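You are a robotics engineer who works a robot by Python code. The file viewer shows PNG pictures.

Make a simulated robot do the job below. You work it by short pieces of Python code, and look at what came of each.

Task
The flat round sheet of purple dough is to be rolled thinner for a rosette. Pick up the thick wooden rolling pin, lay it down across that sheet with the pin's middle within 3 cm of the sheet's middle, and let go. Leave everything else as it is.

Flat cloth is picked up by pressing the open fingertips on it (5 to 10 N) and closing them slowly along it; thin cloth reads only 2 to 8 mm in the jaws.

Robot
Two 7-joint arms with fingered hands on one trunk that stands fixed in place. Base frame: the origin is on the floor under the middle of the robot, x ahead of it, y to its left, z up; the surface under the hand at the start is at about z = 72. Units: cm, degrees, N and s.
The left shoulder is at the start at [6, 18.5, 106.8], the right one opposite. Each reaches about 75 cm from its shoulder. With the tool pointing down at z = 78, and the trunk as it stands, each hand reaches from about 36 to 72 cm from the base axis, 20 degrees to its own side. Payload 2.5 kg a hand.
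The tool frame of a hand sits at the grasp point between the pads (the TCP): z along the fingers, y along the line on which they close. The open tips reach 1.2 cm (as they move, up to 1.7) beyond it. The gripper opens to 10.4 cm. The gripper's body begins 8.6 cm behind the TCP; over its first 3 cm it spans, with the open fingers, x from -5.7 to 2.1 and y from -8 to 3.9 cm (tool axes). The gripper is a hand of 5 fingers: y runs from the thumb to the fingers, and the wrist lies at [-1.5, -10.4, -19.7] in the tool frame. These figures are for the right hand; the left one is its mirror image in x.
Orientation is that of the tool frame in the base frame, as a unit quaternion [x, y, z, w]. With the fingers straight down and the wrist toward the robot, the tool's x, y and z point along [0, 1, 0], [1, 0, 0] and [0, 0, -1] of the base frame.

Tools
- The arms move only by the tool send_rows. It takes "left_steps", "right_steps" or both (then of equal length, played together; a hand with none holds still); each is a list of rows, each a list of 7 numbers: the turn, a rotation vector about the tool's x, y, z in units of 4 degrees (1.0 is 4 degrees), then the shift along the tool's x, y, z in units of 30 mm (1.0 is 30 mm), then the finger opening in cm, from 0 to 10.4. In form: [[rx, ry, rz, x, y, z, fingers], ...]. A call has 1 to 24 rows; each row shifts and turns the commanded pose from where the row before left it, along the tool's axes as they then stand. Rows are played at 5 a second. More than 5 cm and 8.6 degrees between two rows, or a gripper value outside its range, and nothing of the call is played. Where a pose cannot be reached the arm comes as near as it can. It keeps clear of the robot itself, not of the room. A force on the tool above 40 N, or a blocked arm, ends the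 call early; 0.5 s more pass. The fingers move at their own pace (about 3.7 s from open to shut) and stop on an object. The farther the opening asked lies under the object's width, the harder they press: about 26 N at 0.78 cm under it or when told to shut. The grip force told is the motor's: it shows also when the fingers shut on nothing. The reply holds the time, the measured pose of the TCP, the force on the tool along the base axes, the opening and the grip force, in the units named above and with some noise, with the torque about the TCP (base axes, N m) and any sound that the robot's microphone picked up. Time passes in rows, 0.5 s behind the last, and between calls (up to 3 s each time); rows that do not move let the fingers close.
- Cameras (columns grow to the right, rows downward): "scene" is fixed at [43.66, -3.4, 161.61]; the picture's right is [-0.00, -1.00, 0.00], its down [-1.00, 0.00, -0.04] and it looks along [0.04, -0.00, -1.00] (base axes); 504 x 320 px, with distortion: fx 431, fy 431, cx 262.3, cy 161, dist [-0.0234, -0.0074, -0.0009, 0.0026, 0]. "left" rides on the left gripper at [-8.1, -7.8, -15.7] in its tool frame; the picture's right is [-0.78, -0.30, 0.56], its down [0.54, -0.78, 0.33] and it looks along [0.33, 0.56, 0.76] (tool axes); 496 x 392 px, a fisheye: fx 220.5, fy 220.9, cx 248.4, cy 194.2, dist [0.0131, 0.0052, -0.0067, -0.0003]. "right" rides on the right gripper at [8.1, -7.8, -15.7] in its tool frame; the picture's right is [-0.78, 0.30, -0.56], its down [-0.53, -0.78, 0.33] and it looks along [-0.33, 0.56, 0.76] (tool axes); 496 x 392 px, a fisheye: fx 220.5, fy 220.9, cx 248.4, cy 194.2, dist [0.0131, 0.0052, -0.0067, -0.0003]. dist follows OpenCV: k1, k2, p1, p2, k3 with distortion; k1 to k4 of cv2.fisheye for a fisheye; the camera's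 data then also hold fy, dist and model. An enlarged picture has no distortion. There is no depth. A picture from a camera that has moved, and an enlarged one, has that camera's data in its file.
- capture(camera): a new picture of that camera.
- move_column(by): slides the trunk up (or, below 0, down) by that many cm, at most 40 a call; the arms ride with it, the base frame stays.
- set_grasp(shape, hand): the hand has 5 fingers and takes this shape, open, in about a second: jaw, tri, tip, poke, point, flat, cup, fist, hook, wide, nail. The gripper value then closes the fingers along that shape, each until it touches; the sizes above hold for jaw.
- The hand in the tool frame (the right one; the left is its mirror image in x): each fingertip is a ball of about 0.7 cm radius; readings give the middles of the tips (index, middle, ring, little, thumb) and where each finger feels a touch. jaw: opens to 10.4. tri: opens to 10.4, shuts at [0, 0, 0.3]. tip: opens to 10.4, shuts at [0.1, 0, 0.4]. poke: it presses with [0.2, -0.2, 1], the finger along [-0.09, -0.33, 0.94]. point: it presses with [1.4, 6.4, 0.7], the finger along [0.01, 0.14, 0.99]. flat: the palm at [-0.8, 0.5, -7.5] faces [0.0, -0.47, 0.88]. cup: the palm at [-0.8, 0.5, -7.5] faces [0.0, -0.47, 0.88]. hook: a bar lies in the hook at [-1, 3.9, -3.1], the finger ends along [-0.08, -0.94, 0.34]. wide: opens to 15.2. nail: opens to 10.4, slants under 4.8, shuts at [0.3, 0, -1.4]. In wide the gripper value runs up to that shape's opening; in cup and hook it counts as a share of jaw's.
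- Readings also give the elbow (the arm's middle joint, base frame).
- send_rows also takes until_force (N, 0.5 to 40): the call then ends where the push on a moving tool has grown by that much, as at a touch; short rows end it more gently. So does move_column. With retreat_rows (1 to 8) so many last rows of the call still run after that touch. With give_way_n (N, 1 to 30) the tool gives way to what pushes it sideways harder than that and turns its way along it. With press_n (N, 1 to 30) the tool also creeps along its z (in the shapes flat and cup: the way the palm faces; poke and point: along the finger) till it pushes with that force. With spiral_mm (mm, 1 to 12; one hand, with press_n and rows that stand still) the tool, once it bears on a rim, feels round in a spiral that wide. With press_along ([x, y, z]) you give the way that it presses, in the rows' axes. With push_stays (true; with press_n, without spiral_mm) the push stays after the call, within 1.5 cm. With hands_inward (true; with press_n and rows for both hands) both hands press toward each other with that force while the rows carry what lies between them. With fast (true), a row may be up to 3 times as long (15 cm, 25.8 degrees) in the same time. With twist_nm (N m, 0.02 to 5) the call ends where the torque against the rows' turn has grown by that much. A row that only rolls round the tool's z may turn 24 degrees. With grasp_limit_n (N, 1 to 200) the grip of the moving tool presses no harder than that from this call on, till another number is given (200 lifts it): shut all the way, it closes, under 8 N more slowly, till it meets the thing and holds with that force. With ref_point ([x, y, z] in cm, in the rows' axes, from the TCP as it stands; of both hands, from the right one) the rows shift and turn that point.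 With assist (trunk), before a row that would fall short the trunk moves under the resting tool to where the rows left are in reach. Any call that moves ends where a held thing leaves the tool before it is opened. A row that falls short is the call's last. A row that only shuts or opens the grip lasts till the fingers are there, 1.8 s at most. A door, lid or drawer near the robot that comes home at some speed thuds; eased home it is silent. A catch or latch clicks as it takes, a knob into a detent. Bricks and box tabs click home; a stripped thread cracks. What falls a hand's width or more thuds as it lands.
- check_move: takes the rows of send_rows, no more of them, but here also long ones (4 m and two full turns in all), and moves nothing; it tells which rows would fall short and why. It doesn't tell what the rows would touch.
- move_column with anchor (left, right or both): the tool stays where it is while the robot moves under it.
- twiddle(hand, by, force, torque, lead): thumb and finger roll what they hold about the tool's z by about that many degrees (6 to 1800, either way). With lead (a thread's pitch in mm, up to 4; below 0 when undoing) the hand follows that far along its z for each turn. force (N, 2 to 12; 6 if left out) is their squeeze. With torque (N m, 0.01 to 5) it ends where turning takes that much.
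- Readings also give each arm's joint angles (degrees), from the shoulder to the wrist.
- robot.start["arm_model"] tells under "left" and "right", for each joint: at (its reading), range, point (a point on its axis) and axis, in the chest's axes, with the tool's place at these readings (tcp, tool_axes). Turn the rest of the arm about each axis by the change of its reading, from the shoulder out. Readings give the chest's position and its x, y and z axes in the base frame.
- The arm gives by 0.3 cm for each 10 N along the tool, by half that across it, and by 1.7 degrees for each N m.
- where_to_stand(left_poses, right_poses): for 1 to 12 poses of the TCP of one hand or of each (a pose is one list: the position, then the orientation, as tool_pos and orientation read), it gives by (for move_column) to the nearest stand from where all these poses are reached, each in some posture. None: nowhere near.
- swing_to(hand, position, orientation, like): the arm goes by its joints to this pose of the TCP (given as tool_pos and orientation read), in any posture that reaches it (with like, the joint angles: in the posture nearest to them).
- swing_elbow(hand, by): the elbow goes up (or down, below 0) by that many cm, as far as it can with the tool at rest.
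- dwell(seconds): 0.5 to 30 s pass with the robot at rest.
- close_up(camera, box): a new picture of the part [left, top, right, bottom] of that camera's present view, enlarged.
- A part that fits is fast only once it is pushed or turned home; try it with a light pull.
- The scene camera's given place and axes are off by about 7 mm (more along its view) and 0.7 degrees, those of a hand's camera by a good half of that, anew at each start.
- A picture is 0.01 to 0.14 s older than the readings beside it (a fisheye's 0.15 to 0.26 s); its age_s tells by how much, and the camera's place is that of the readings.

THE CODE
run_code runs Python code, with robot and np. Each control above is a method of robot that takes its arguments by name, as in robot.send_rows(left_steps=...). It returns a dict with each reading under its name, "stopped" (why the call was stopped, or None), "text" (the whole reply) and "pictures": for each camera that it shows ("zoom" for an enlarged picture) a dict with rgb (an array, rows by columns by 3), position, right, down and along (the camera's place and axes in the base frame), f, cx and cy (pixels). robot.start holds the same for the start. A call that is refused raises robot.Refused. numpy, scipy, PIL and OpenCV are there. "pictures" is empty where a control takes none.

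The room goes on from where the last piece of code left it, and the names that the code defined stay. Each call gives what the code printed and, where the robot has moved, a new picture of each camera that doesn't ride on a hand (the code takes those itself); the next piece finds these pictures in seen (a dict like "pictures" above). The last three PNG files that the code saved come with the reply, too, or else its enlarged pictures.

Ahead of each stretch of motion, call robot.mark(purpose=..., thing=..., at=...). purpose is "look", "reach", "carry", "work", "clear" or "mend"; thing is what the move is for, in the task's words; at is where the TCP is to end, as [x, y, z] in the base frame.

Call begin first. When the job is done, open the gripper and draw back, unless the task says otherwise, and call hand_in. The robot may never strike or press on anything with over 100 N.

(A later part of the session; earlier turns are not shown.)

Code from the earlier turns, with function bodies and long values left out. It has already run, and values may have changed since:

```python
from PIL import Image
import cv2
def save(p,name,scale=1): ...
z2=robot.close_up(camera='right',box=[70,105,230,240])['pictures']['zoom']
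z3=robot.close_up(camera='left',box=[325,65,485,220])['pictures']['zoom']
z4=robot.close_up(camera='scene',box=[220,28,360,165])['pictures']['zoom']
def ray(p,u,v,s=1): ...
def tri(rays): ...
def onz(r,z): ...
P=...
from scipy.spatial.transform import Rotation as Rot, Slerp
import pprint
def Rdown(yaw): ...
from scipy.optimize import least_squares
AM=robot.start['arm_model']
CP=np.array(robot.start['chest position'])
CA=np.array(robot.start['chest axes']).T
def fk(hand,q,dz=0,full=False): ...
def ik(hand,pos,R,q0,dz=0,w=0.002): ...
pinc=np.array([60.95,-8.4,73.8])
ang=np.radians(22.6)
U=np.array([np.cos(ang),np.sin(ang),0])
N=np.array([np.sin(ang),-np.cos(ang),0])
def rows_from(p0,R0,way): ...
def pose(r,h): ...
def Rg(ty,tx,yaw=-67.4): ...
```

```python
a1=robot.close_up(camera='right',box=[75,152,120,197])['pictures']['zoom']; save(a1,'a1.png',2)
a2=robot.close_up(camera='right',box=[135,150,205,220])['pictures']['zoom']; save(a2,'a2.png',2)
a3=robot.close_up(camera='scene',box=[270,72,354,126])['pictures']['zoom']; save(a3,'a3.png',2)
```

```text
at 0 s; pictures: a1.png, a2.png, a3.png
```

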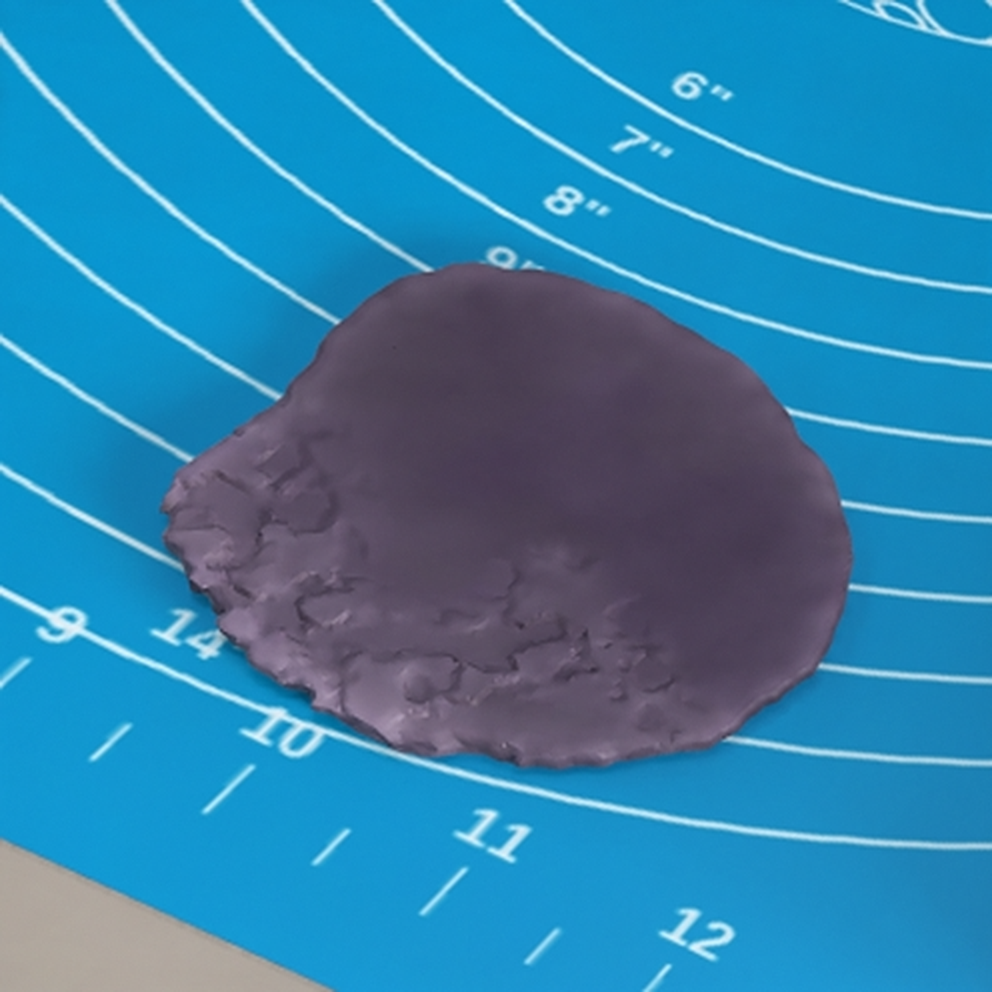

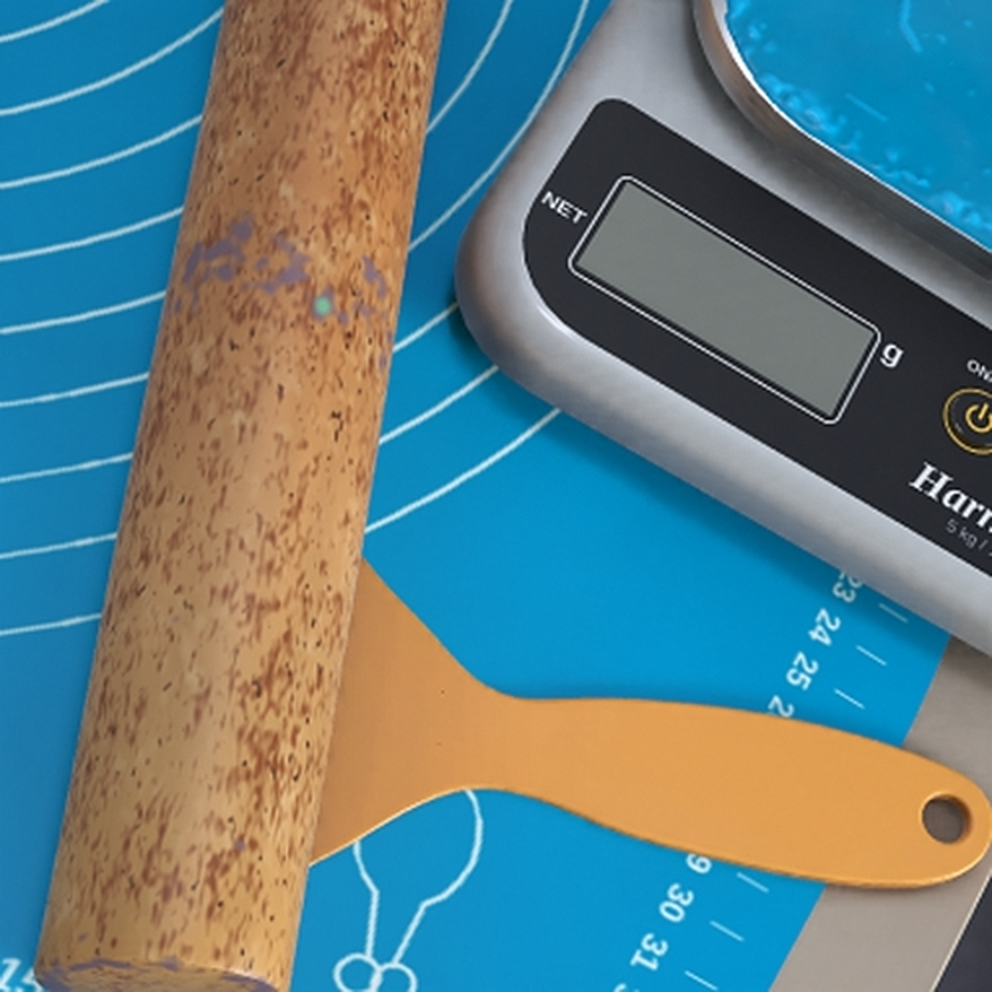

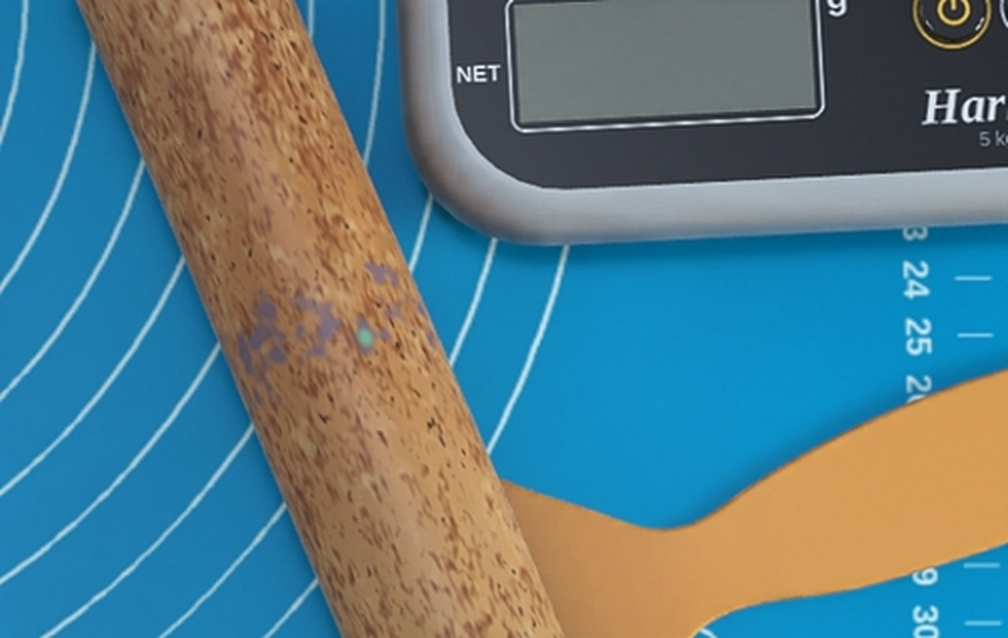

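```python
def ease(n):
    t=np.arange(1,n+1)/n; return 0.5-0.5*np.cos(np.pi*t)
def bez(P,t):
    P=[np.array(p,float) for p in P]
    while len(P)>1: P=[(1-t)*a+t*b for a,b in zip(P[:-1],P[1:])]
    return P[0]
def path(P,R0,R1,n,g):
    sl=Slerp([0,1],Rot.concatenate([R0,R1]))
    return [(bez(P,t),sl(min(t,1.0)),g) for t in ease(n)]
RG=Rg(12,-4); G=pinc-3.6*U; G[2]=74.0
pre=G-7*RG.apply([0,0,1])
robot.mark(purpose='reach',thing='thick wooden rolling pin',at=[float(x) for x in G])
r=robot.set_grasp(shape='tri',hand='left'); print(r['left_fingertips'])
p0,R0=pose(r,'left')
way=path([p0,[pre[0]-2,pre[1]+3,90],pre],R0,RG,15,5.4)
rows=rows_from(p0,R0,way)
c=robot.check_move(left_steps=rows); print(c['text'])
if c['text'].startswith('every row'):
    r=robot.send_rows(left_steps=rows); print(r['text']); print(pre,RG.as_quat())
    L=robot.capture(camera='left')['pictures']['left']; save(L,'left.png',2)
```

```text
[[-0.9, 5.83, 0.27], [0.9, 5.87, 0.35], [2.51, -0.79, -5.02], [3.74, -0.84, -5.52], [-0.06, -5.89, 0.18]]
every row is in reach
left fingertips at the last pose, as now bent (base frame): [[57.4, -15.6, 80.8], [59.1, -14.9, 81.1], [56.8, -8.2, 86.2], [57.7, -7.8, 87.1], [53.7, -4.4, 80.3]]
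time: 5.0
left_tool_pos: [55.94, -9.91, 80.88]
left_orientation: [0.973, 0.2, 0.111, 0.015]
left_force: [-0.7, 0.8, -0.2]
left_moment: [0.03, -0.02, 0.02]
left_opening: 5.33
left_grasp_force: 0.1
left_shape: tri
left_fingertips: [[-0.92, 3.39, 0.36], [0.88, 3.44, 0.34], [2.45, -0.63, -5.46], [3.71, -0.7, -6.21], [-0.01, -3.53, 0.28]]
left_joint angles: [60.6, 0.6, -51.7, 63.4, 50.3, -62.3, -25.3]
left_elbow: [30.16, 17.26, 94.57]
right_tool_pos: [45.29, -20.85, 102.1]
right_orientation: [0.707, 0.707, 0.001, 0.0]
right_force: [0.4, 0.4, 0.3]
right_moment: [0.01, 0.0, -0.02]
right_opening: 10.37
right_grasp_force: 0.0
right_shape: jaw
right_fingertips: [[0.57, 5.89, 0.32], [-1.04, 5.85, 0.37], [-2.82, 5.97, 0.01], [-4.3, 5.66, -1.9], [-0.01, -5.87, 0.26]]
right_joint angles: [89.0, 55.4, -53.3, 112.8, -107.7, 101.2, -131.2]
right_elbow: [22.54, -39.78, 107.92]
left joints allow a turn about the tool's z of: [30.0, -80.0]
trunk travel left (down, up): [-62.3, 22.7]
chest position: [0.57, -0.13, 106.85]
chest axes: [[1.0, 0.0, -0.0042], [0.0, 1.0, 0.0015], [0.0042, -0.0015, 1.0]]
[56.09927083 -9.90181141 80.83035418] [0.97393385 0.19833129 0.10924066 0.01356601]
at 5 s; pictures: scene, left.png
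```

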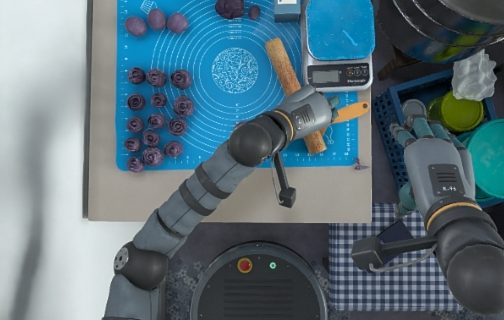

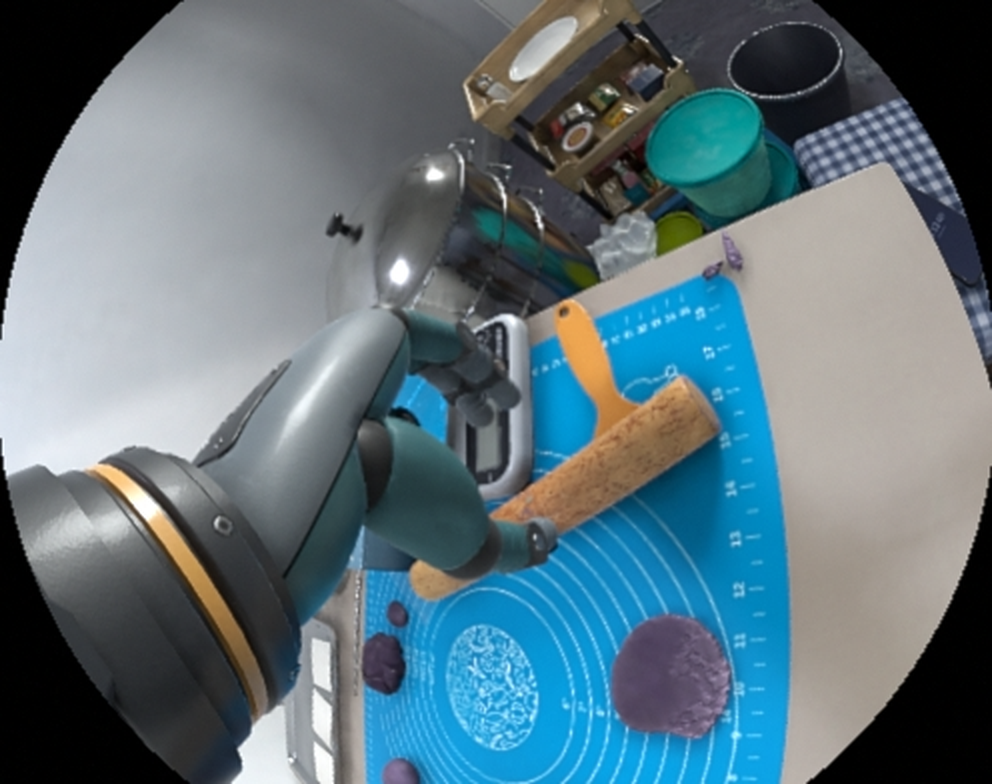

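```python
b1=robot.close_up(camera='left',box=[195,150,385,375])['pictures']['zoom']
print({k:v for k,v in b1.items() if k!='rgb'})
def proj(p,X,s=1):
    d=np.array(X)-p['position']; z=d@p['along']
    return ((p['cx']+p['f']*(d@p['right'])/z+.5)*s-.5,(p['cy']+p['f']*(d@p['down'])/z+.5)*s-.5)
def overlay(p,pts,name,s=2):
    im=cv2.resize(p['rgb'],None,fx=s,fy=s,interpolation=cv2.INTER_CUBIC)
    for X,col in pts:
        u,v=proj(p,X,s); cv2.circle(im,(int(round(u)),int(round(v))),3,col,-1)
    Image.fromarray(im).save(name)
p1,R1=pose(r,'left'); ft=np.array(r['left_fingertips'])[[0,1,4]]
pts=[(p1+R1.apply(f),(255,0,0)) for f in ft]+[(G+RG.apply(f),(255,255,0)) for f in ft]+[(pinc+a*U,(0,255,0)) for a in np.linspace(-12.45,12.45,11)]
overlay(b1,pts,'b1.png',2.5)
b2=robot.close_up(camera='left',box=[245,170,370,280])['pictures']['zoom']; save(b2,'b2.png',2)
```

```text
{'position': array([42.11, -6.11, 93.93]), 'right': array([-0.685 , -0.0239, -0.7282]), 'down': array([ 0.2526,  0.9297, -0.2682]), 'along': array([ 0.6833, -0.3676, -0.6308]), 'f': 327.1, 'cx': 141.3, 'cy': 75.9, 'age_s': 0.237}
at 5 s; pictures: b1.png, b2.png
```

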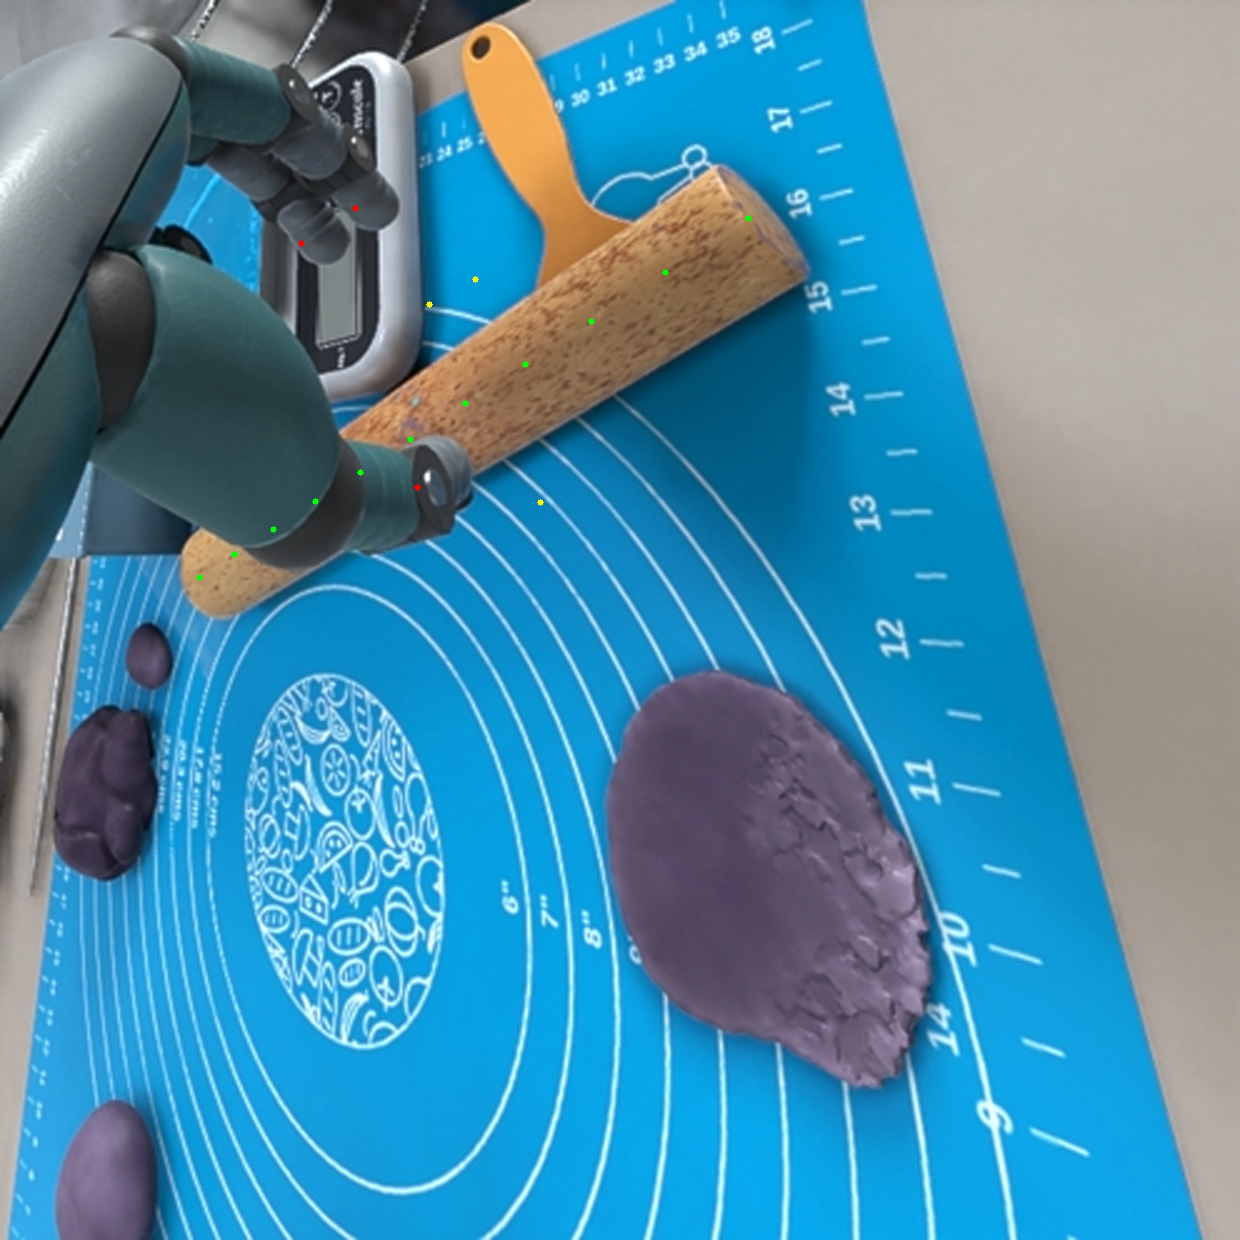

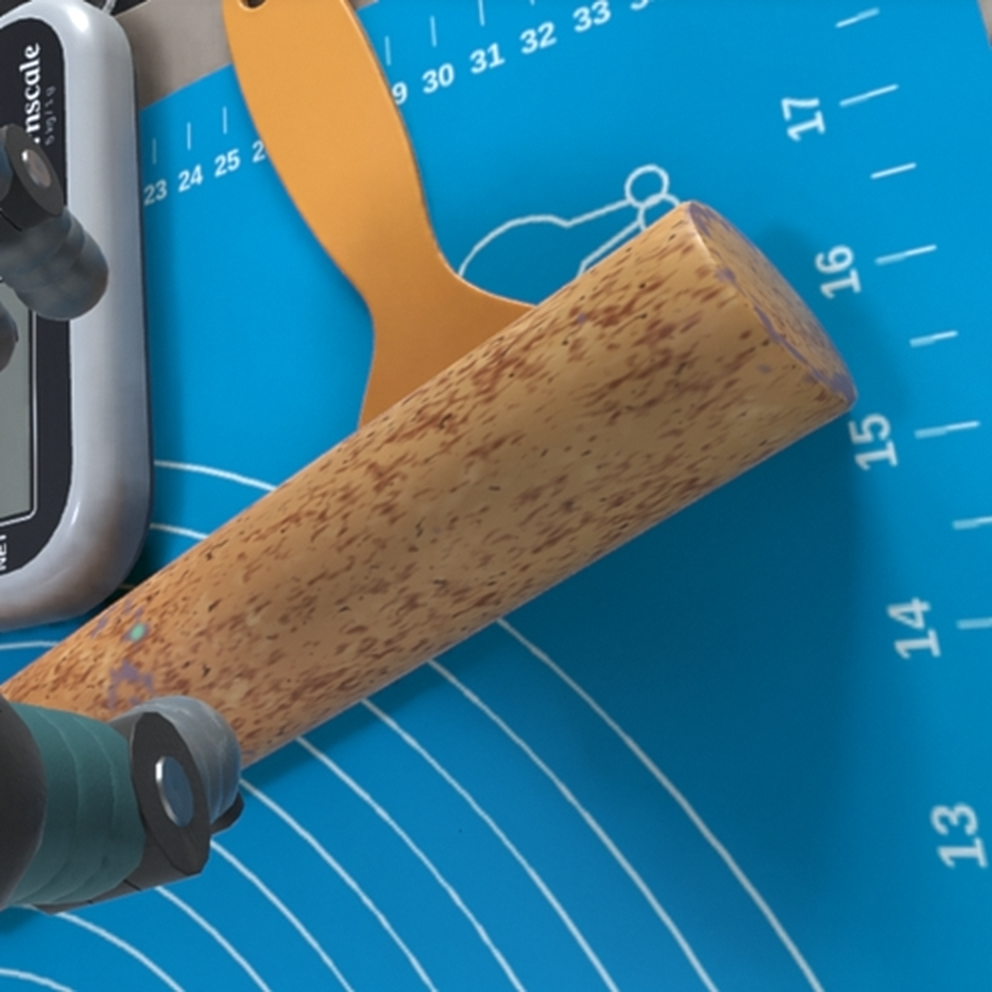

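```python
obs=[]
for k,(a,b,c) in P.items():
    obs+=[(k,z4,'s',a,2.5),(k,z2,'r',b,2),(k,z3,'l',c,2)]
for k,a in {'12':(893,638),'17':(780,119),'6':(512,897),'hole':(481,47),'dot':(415,401),'lcd_bl':(357,339)}.items(): obs.append((k,b1,'l',a,2.5))
for k,(a,b,c,d) in {'11':((459,743),(274,641),(458,931),(925,780)),'14':((672,738),(473,740),(580,865),(839,399)),'18':((956,731),(696,842),(818,738),(764,41))}.items():
    obs+=[(k,z4,'s',a,2.5),(k,z2,'r',b,2),(k,b1,'l',d,2.5)]
    if k=='14': obs.append((k,z3,'l',c,2))
names=sorted({o[0] for o in obs}); flat={'12','17','6','11','14','18'}
known=[(p1+R1.apply(ft[0]),(373,204)),(p1+R1.apply(ft[1]),(324,238))]
def corr(p,e):
    M=np.c_[p['right'],p['down'],p['along']]; M2=M@Rot.from_rotvec(np.radians(e[3:])).as_matrix()
    q=dict(p); q['position']=np.array(p['position'])+M@e[:3]; q['right'],q['down'],q['along']=M2.T; return q
def unpack(x):
    E={c:x[6*i:6*i+6] for i,c in enumerate('srl')}; X={k:x[19+3*i:22+3*i] for i,k in enumerate(names)}; return E,x[18],X
def res(x):
    E,zm,X=unpack(x); o=[]
    for k,p,c,uv,s in obs: o+=list((np.array(proj(corr(p,E[c]),X[k],s))-uv)/3)
    for Xk,uv in known: o+=list((np.array(proj(corr(b1,E['l']),Xk,2.5))-uv)/4)
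    for k in flat: o.append((X[k][2]-zm)/0.02)
    o+=list(E['s']/[.7,.7,1.2,.7,.7,.7])+list(E['r']/.4)+list(E['l']/.4)
    return np.array(o)
x0=np.r_[np.zeros(18),72,np.concatenate([tri([ray(p,*uv,s) for k,p,c,uv,s in obs if k==n])[0] for n in names])]
sol=least_squares(res,x0,loss='soft_l1'); E,zm,X=unpack(sol.x)
print({k:v.round(2) for k,v in E.items()},zm,{k:v.round(2) for k,v in X.items()},np.abs(sol.fun).max())
cs,cr,cl,cl3,cb2=corr(z4,E['s']),corr(z2,E['r']),corr(b1,E['l']),corr(z3,E['l']),corr(b2,E['l'])
# pin silhouette
sil=[(cs,(487,105),2.5),(cs,(572,65),2.5),(cs,(753,738),2.5),(cs,(842,700),2.5),(cs,(620,425),2.5),(cs,(713,395),2.5),
(cr,(538,757),2),(cr,(629,765),2),(cr,(627,298),2),(cr,(701,312),2),(cr,(585,510),2),(cr,(667,530),2),
(cb2,(680,204),2),(cb2,(848,410),2),(cb2,(358,430),2),(cb2,(500,621),2),(cb2,(137,586),2),(cb2,(300,738),2)]
def rs(x):
    A=np.array([49.5,x[0],x[1]]);B=np.array([72.4,x[2],x[3]]);u=(B-A)/np.linalg.norm(B-A);o=[]
    for p,uv,s in sil:
        c,d=ray(p,*uv,s);n=np.cross(d,u);n/=np.linalg.norm(n);o.append(abs((A-c)@n)-x[4])
    return o
s2=least_squares(rs,[-13.2,73.8,-3.6,73.8,1.65]);print(s2.x.round(2),np.round(s2.fun,2))
zc=zm+s2.x[4]
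e1=(onz(ray(cs,485,96,2.5),zc)+onz(ray(cs,568,60,2.5),zc))/2; e0=(onz(ray(cs,754,741,2.5),zc)+onz(ray(cs,843,703,2.5),zc))/2
print(e0,e1,(e0+e1)/2,np.linalg.norm(e1-e0),np.degrees(np.arctan2(*(e1-e0)[[1,0]])))
print('sheet',onz(ray(cs,401,636,2.5),zm+.4),onz(ray(cr,281,528,2),zm+.4))
print('scale',[((onz(ray(cs,*a,2.5),zm+1.3)-(e0+e1)/2)@np.c_[U,N]).round(2) for a in [(708,310),(722,355),(760,376),(800,377),(850,375)]])
```

```text
{'s': array([-0.52, -0.11, -1.42,  0.1 , -1.08, -0.03]), 'r': array([ 0.09,  0.03, -0.16, -0.07, -0.02, -0.14]), 'l': array([-0.3 ,  0.1 , -0.31, -0.  , -0.47,  0.08])} 71.47429479180845 {'11': array([48.97, -1.01, 71.47]), '12': array([49.06, -3.6 , 71.47]), '14': array([49.21, -8.83, 71.47]), '17': array([ 49.37, -16.63,  71.48]), '18': array([ 49.45, -19.18,  71.47]), '6': array([59.93,  3.96, 71.47]), 'dot': array([60.19, -9.22, 75.09]), 'hole': array([ 59.47, -23.1 ,  72.11]), 'lcd_bl': array([ 64.1 , -11.92,  74.09]), 'power': array([ 66.11, -19.66,  74.03])} 4.904193190450788
[-13.27  73.28  -3.71  73.4    1.77] [-0.11 -0.05 -0.07 -0.03 -0.04 -0.02 -0.02 -0.01  0.04 -0.01  0.04  0.02
  0.02  0.01  0.04  0.08  0.04  0.07]
[ 49.66  -13.225  73.24 ] [73.11  -3.475 73.24 ] [61.385 -8.35  73.24 ] 25.39616112722551 22.576478783749984
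sheet [52.9   1.1  71.87] [52.91  1.52 71.87]
scale [array([2.39, 2.86]), array([0.67, 2.69]), array([-0.57,  3.66]), array([-1.16,  4.99]), array([-1.79,  6.68])]
at 5 s; pictures: none, as the robot has not moved
```

```python
pinc=np.array([61.3,-8.35,73.35]); G=pinc-3.3*U
robot.mark(purpose='reach',thing='thick wooden rolling pin',at=[float(x) for x in G])
way=path([pre,G-2.5*RG.apply([0,0,1]),G],RG,RG,8,5.4)
r=robot.send_rows(left_steps=rows_from(pre,RG,way),until_force=5)
def show(r):
    print(r['stopped']); print('\n'.join(l for l in r['text'].split('\n') if not l.startswith(('right','chest','trunk'))))
show(r); print(G)
b3=robot.close_up(camera='left',box=[205,160,335,300])['pictures']['zoom']; save(b3,'b3.png',2)
b4=robot.close_up(camera='right',box=[115,130,205,220])['pictures']['zoom']; save(b4,'b4.png',2)
```

```text
None
time: 8.8
left_tool_pos: [58.25, -9.67, 73.51]
left_orientation: [0.974, 0.2, 0.109, 0.013]
left_force: [-1.2, 0.2, 2.5]
left_moment: [0.13, 0.06, 0.01]
left_opening: 5.33
left_grasp_force: 0.0
left_shape: tri
left_fingertips: [[-0.92, 3.39, 0.36], [0.88, 3.44, 0.34], [2.45, -0.63, -5.46], [3.71, -0.7, -6.21], [-0.1, -3.47, 0.26]]
left_touch: [-, -, -, -, [-0.42, -3.84, 1.2]]
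left_joint angles: [63.3, -2.7, -65.6, 41.9, 66.2, -44.4, -36.5]
left_elbow: [30.12, 15.53, 95.44]
left joints allow a turn about the tool's z of: [10.0, -80.0]
[58.25340628 -9.61817456 73.35      ]
at 9 s; pictures: scene, b3.png, b4.png
```

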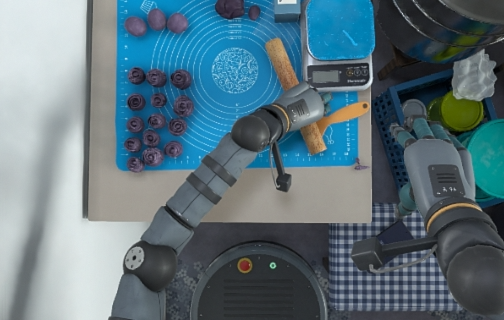

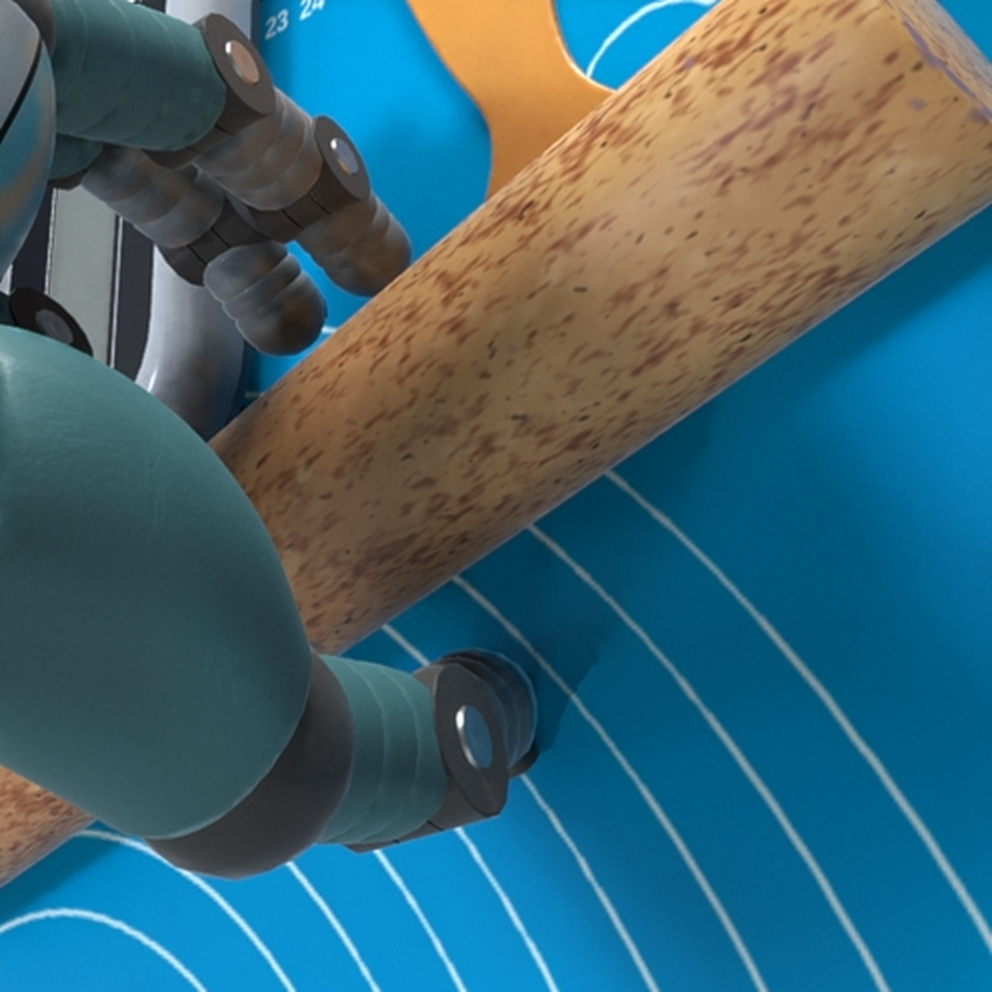

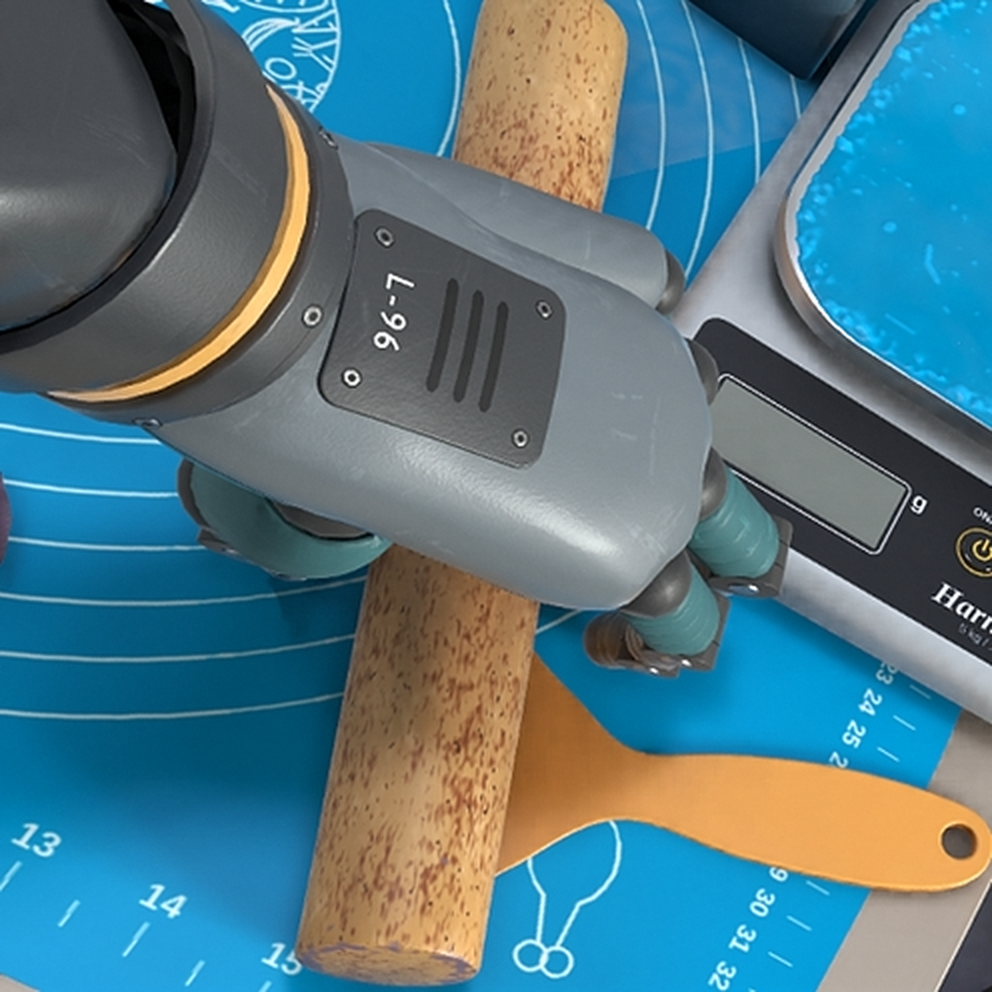

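```python
G2=G+np.array([0,0,0.5])
robot.mark(purpose='reach',thing='thick wooden rolling pin',at=[float(x) for x in G2])
way=[(G2,RG,0)]*7
r=robot.send_rows(left_steps=rows_from(G,RG,way)); show(r)
b3=robot.close_up(camera='left',box=[205,160,335,300])['pictures']['zoom']; save(b3,'b3.png',2)
b4=robot.close_up(camera='right',box=[115,130,205,220])['pictures']['zoom']; save(b4,'b4.png',2)
```

```text
None
time: 11.2
left_tool_pos: [58.1, -9.7, 73.81]
left_orientation: [0.974, 0.2, 0.109, 0.014]
left_force: [-0.1, -0.1, 0.0]
left_mean force: [0.12, 0.05, 0.02]
left_moment: [0.0, -0.01, 0.0]
left_opening: 2.6
left_grasp_force: 26.2
left_shape: tri
left_fingertips: [[-0.83, 2.03, 0.44], [0.89, 2.11, 0.39], [2.53, -0.65, -6.39], [3.62, -0.68, -6.86], [-0.16, -2.22, 0.24]]
left_touch: [[-0.84, 1.62, 0.17], [0.77, 1.63, 0.3], -, -, [-0.13, -1.8, 0.25]]
left_joint angles: [63.4, -1.8, -65.5, 43.8, 65.6, -45.1, -35.3]
left_elbow: [30.42, 15.89, 95.7]
left joints allow a turn about the tool's z of: [10.0, -80.0]
at 11 s; pictures: scene, b3.png, b4.png
```

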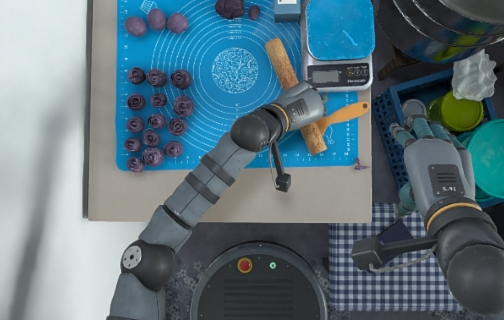

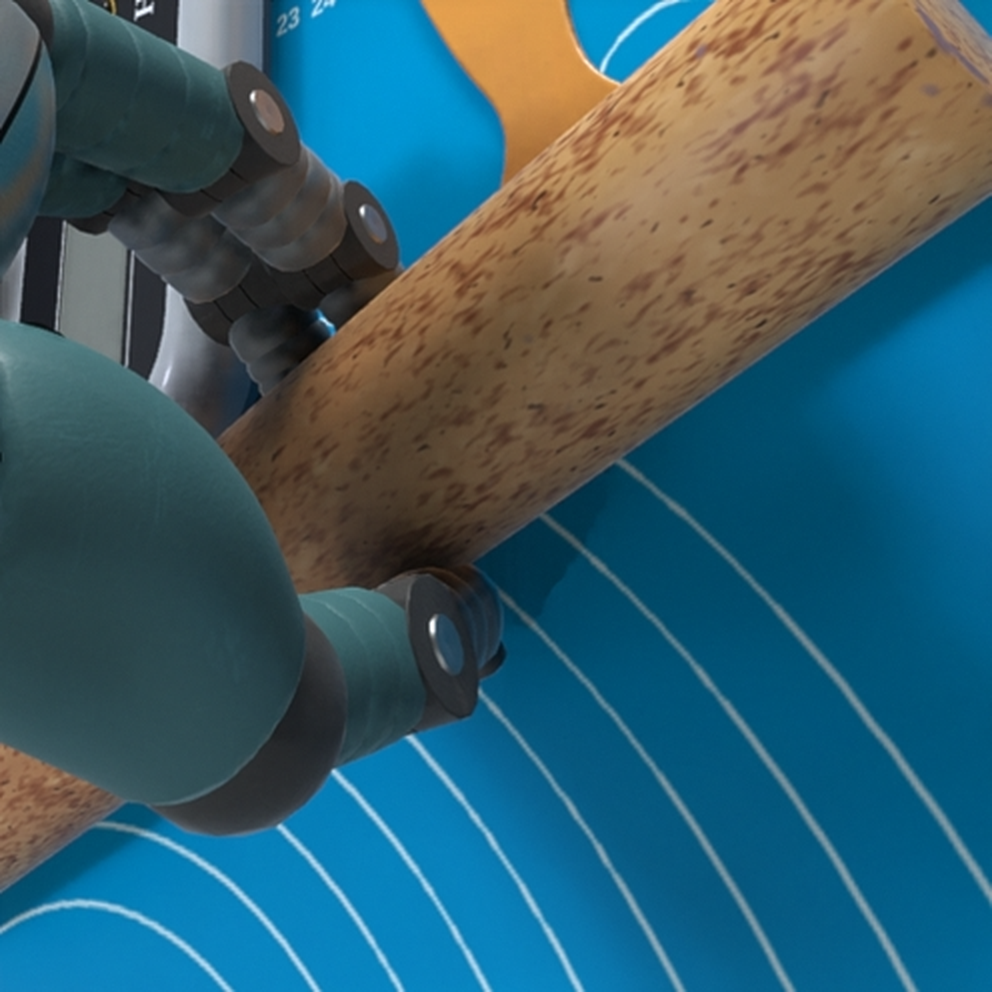

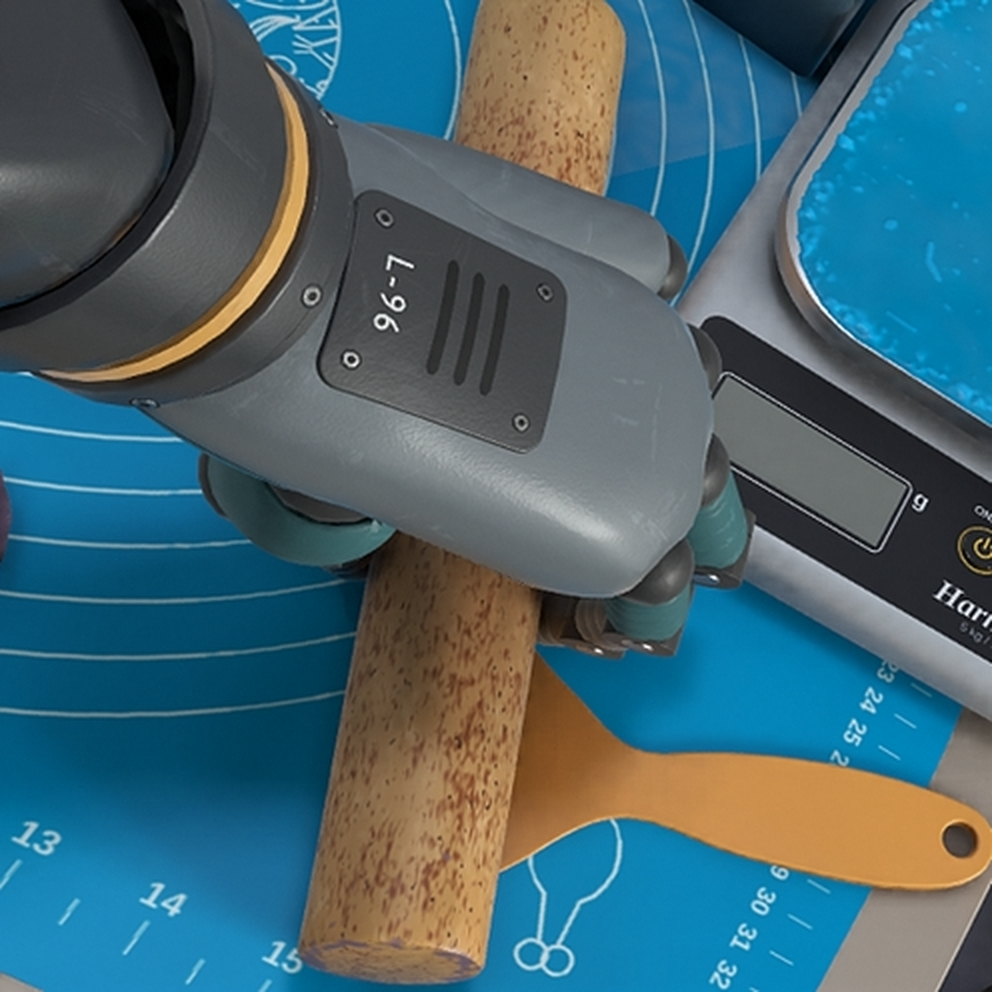

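```python
PL=G2+np.array([-8.45,9.5,0.4]); over=PL+[0,0,2.5]
robot.mark(purpose='carry',thing='thick wooden rolling pin',at=[float(x) for x in PL])
way=path([G2,G2+[0,0,7],over+[0,0,4],over],RG,RG,16,0)
r=robot.send_rows(left_steps=rows_from(G2,RG,way)); show(r); print(over)
c1=robot.close_up(camera='left',box=[175,130,365,320])['pictures']['zoom']; save(c1,'c1.png',2)
c2=robot.close_up(camera='right',box=[40,105,170,240])['pictures']['zoom']; save(c2,'c2.png',2)
c3=robot.close_up(camera='scene',box=[180,65,320,205])['pictures']['zoom']; save(c3,'c3.png',2.5)
```

```text
None
time: 15.4
left_tool_pos: [49.66, -0.19, 76.75]
left_orientation: [0.974, 0.2, 0.109, 0.014]
left_force: [1.1, 0.0, -1.9]
left_moment: [-0.02, 0.04, 0.02]
left_opening: 2.57
left_grasp_force: 26.1
left_shape: tri
left_fingertips: [[-0.83, 1.91, 0.37], [0.89, 2.11, 0.39], [2.45, -0.41, -6.63], [3.7, -0.49, -7.04], [0.08, -2.13, 0.34]]
left_touch: [[-0.84, 1.57, 0.2], [0.82, 1.78, 0.33], -, -, [0.02, -1.87, 0.22]]
left_joint angles: [59.1, 30.2, -70.7, 93.3, 59.6, -51.2, -12.0]
left_elbow: [27.21, 30.41, 94.94]
left joints allow a turn about the tool's z of: [90.0, -130.0]
[49.80340628 -0.11817456 76.75      ]
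at 15 s; pictures: scene, c1.png, c2.png, c3.png
```

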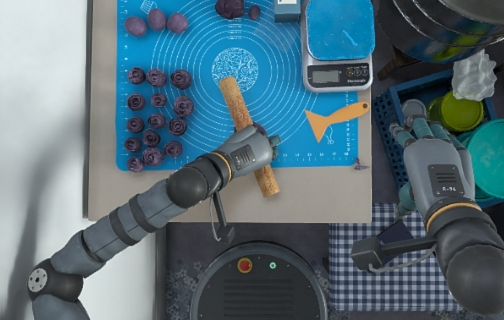

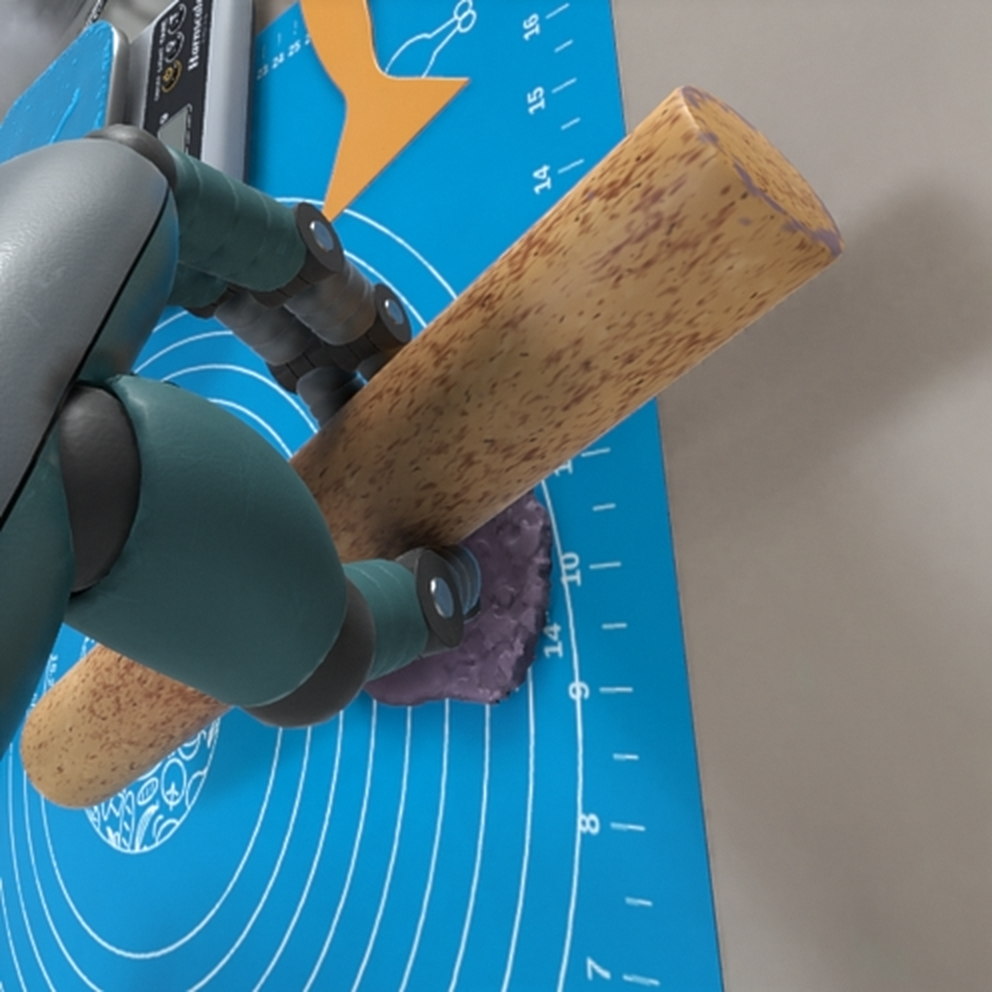

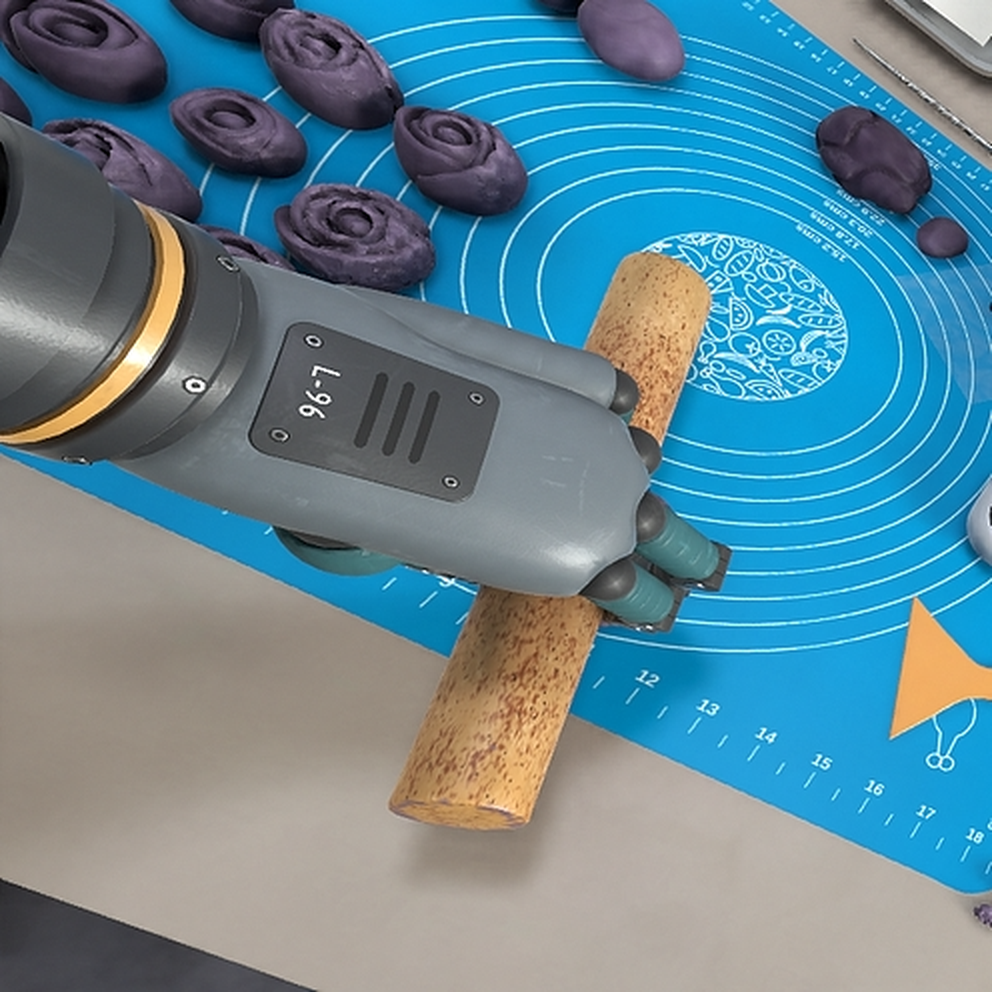

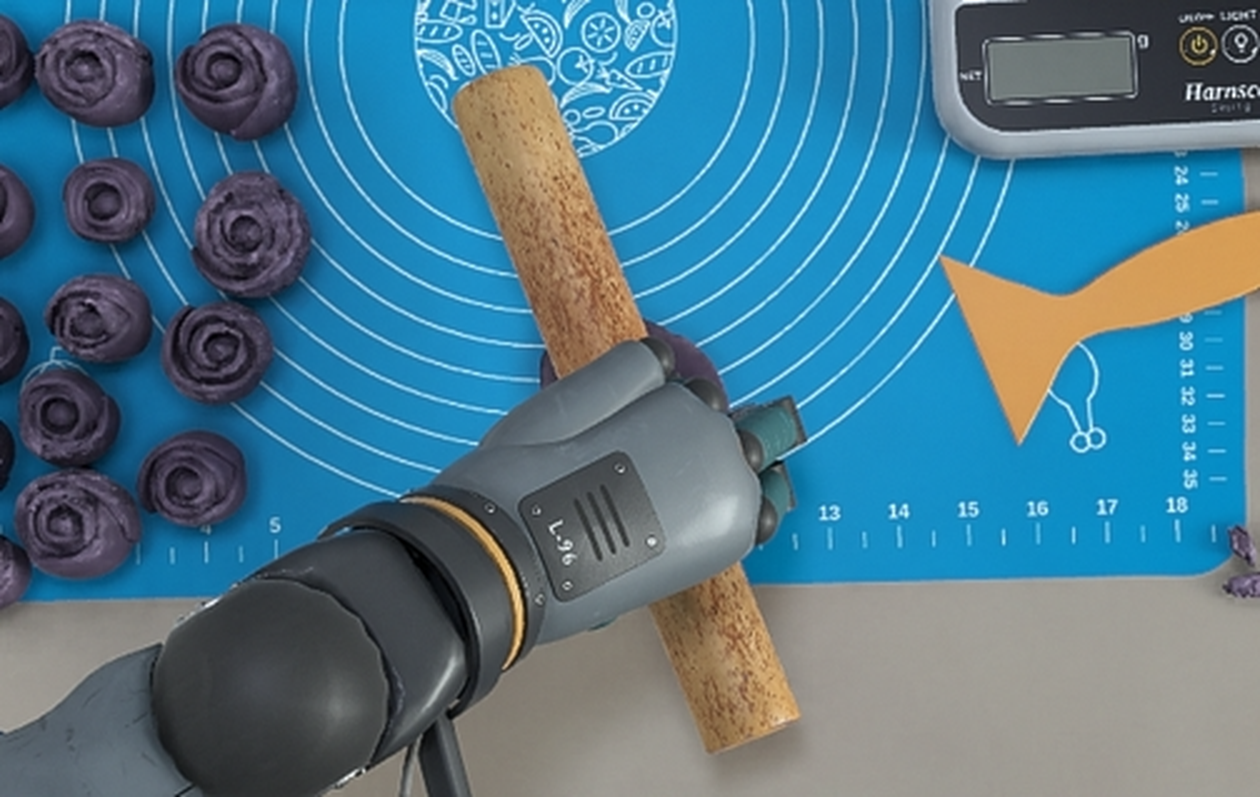

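```python
k1,k2,k3=corr(c1,E['l']),corr(c2,E['r']),corr(c3,E['s'])
sil=[(k1,(670,95),2),(k1,(835,261),2),(k1,(293,458),2),(k1,(532,489),2),(k1,(60,680),2),(k1,(150,768),2),
(k2,(392,795),2),(k2,(533,810),2),(k2,(477,592),2),(k2,(594,640),2),(k2,(614,275),2),(k2,(709,310),2),
(k3,(455,110),2.5),(k3,(543,78),2.5),(k3,(706,748),2.5),(k3,(798,712),2.5)]
def rs(x):
    A=np.array([41,x[0],x[1]]);B=np.array([64.5,x[2],x[3]]);u=(B-A)/np.linalg.norm(B-A);o=[]
    for p,uv,s in sil:
        c,d=ray(p,*uv,s);n=np.cross(d,u);n/=np.linalg.norm(n);o.append(abs((A-c)@n)-x[4])
    return o
s3=least_squares(rs,[-3.6,76.5,5.8,76.5,1.7]);print(s3.x.round(2),np.round(s3.fun,2))
f1=(onz(ray(k3,453,98,2.5),s3.x[3])+onz(ray(k3,538,66,2.5),s3.x[3]))/2; f0=(onz(ray(k3,708,754,2.5),s3.x[1])+onz(ray(k3,800,718,2.5),s3.x[1]))/2
print(f0,f1,(f0+f1)/2,np.linalg.norm(f1-f0),np.degrees(np.arctan2(*(f1-f0)[[1,0]])),'pitch',np.degrees(np.arcsin((f1-f0)[2]/25.3)))
```

```text
[-3.43 77.77  5.98 75.81  1.73] [-0.   -0.04 -0.03  0.01 -0.   -0.04  0.    0.04  0.05  0.07  0.01  0.04
 -0.02 -0.07  0.02 -0.05]
[40.995 -3.375 77.77 ] [64.41  5.92 75.81] [52.7025  1.2725 76.79  ] 25.26857435630273 21.65148168402657 pitch -4.44317640448328
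at 15 s; pictures: none, as the robot has not moved
```

```python
RP=Rg(16.2,-2)
robot.mark(purpose='carry',thing='thick wooden rolling pin',at=[float(x) for x in PL])
sl=Slerp([0,1],Rot.concatenate([RG,RP]))
zs=[76.45,76.0,75.55,75.15,74.85,74.65,74.5,74.38,74.26,74.14,74.02,73.9,73.78,73.66]
way=[(np.array([over[0]+0.1*min(1,(i+1)/4),over[1]-0.05*min(1,(i+1)/4),zz]),sl(min(1,(i+1)/4)),0) for i,zz in enumerate(zs)]
r=robot.send_rows(left_steps=rows_from(over,RG,way),until_force=2.5); show(r)
c1=robot.close_up(camera='left',box=[175,130,365,320])['pictures']['zoom']; save(c1,'c1.png',2)
c2=robot.close_up(camera='right',box=[40,105,170,240])['pictures']['zoom']; save(c2,'c2.png',2)
c3=robot.close_up(camera='scene',box=[180,65,320,205])['pictures']['zoom']; save(c3,'c3.png',2.5)
```

```text
stopped in row 14 (left hand): the force on the tool changed by as much as was asked; the commanded pose now lies on the row's line, as far along as the tool got
time: 18.9
left_tool_pos: [49.79, -0.04, 73.98]
left_orientation: [0.97, 0.195, 0.144, -0.011]
left_force: [-0.6, 0.0, 0.9]
left_moment: [-0.02, -0.02, -0.01]
left_opening: 2.51
left_grasp_force: 26.2
left_shape: tri
left_fingertips: [[-0.94, 1.95, 0.46], [0.89, 2.11, 0.39], [2.45, -0.41, -6.63], [3.7, -0.49, -7.04], [-0.12, -2.15, 0.3]]
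left_touch: [[-0.91, 1.49, 0.18], [0.89, 1.69, 0.26], -, -, [0.03, -1.77, 0.15]]
left_joint angles: [56.5, 28.5, -73.1, 92.4, 50.9, -49.5, -9.9]
left_elbow: [26.78, 29.62, 94.02]
left joints allow a turn about the tool's z of: [90.0, -110.0]
stopped in row 14 (left hand): the force on the tool changed by as much as was asked; the commanded pose now lies on the row's line, as far along as the tool got
at 19 s; pictures: scene, c1.png, c2.png, c3.png
```

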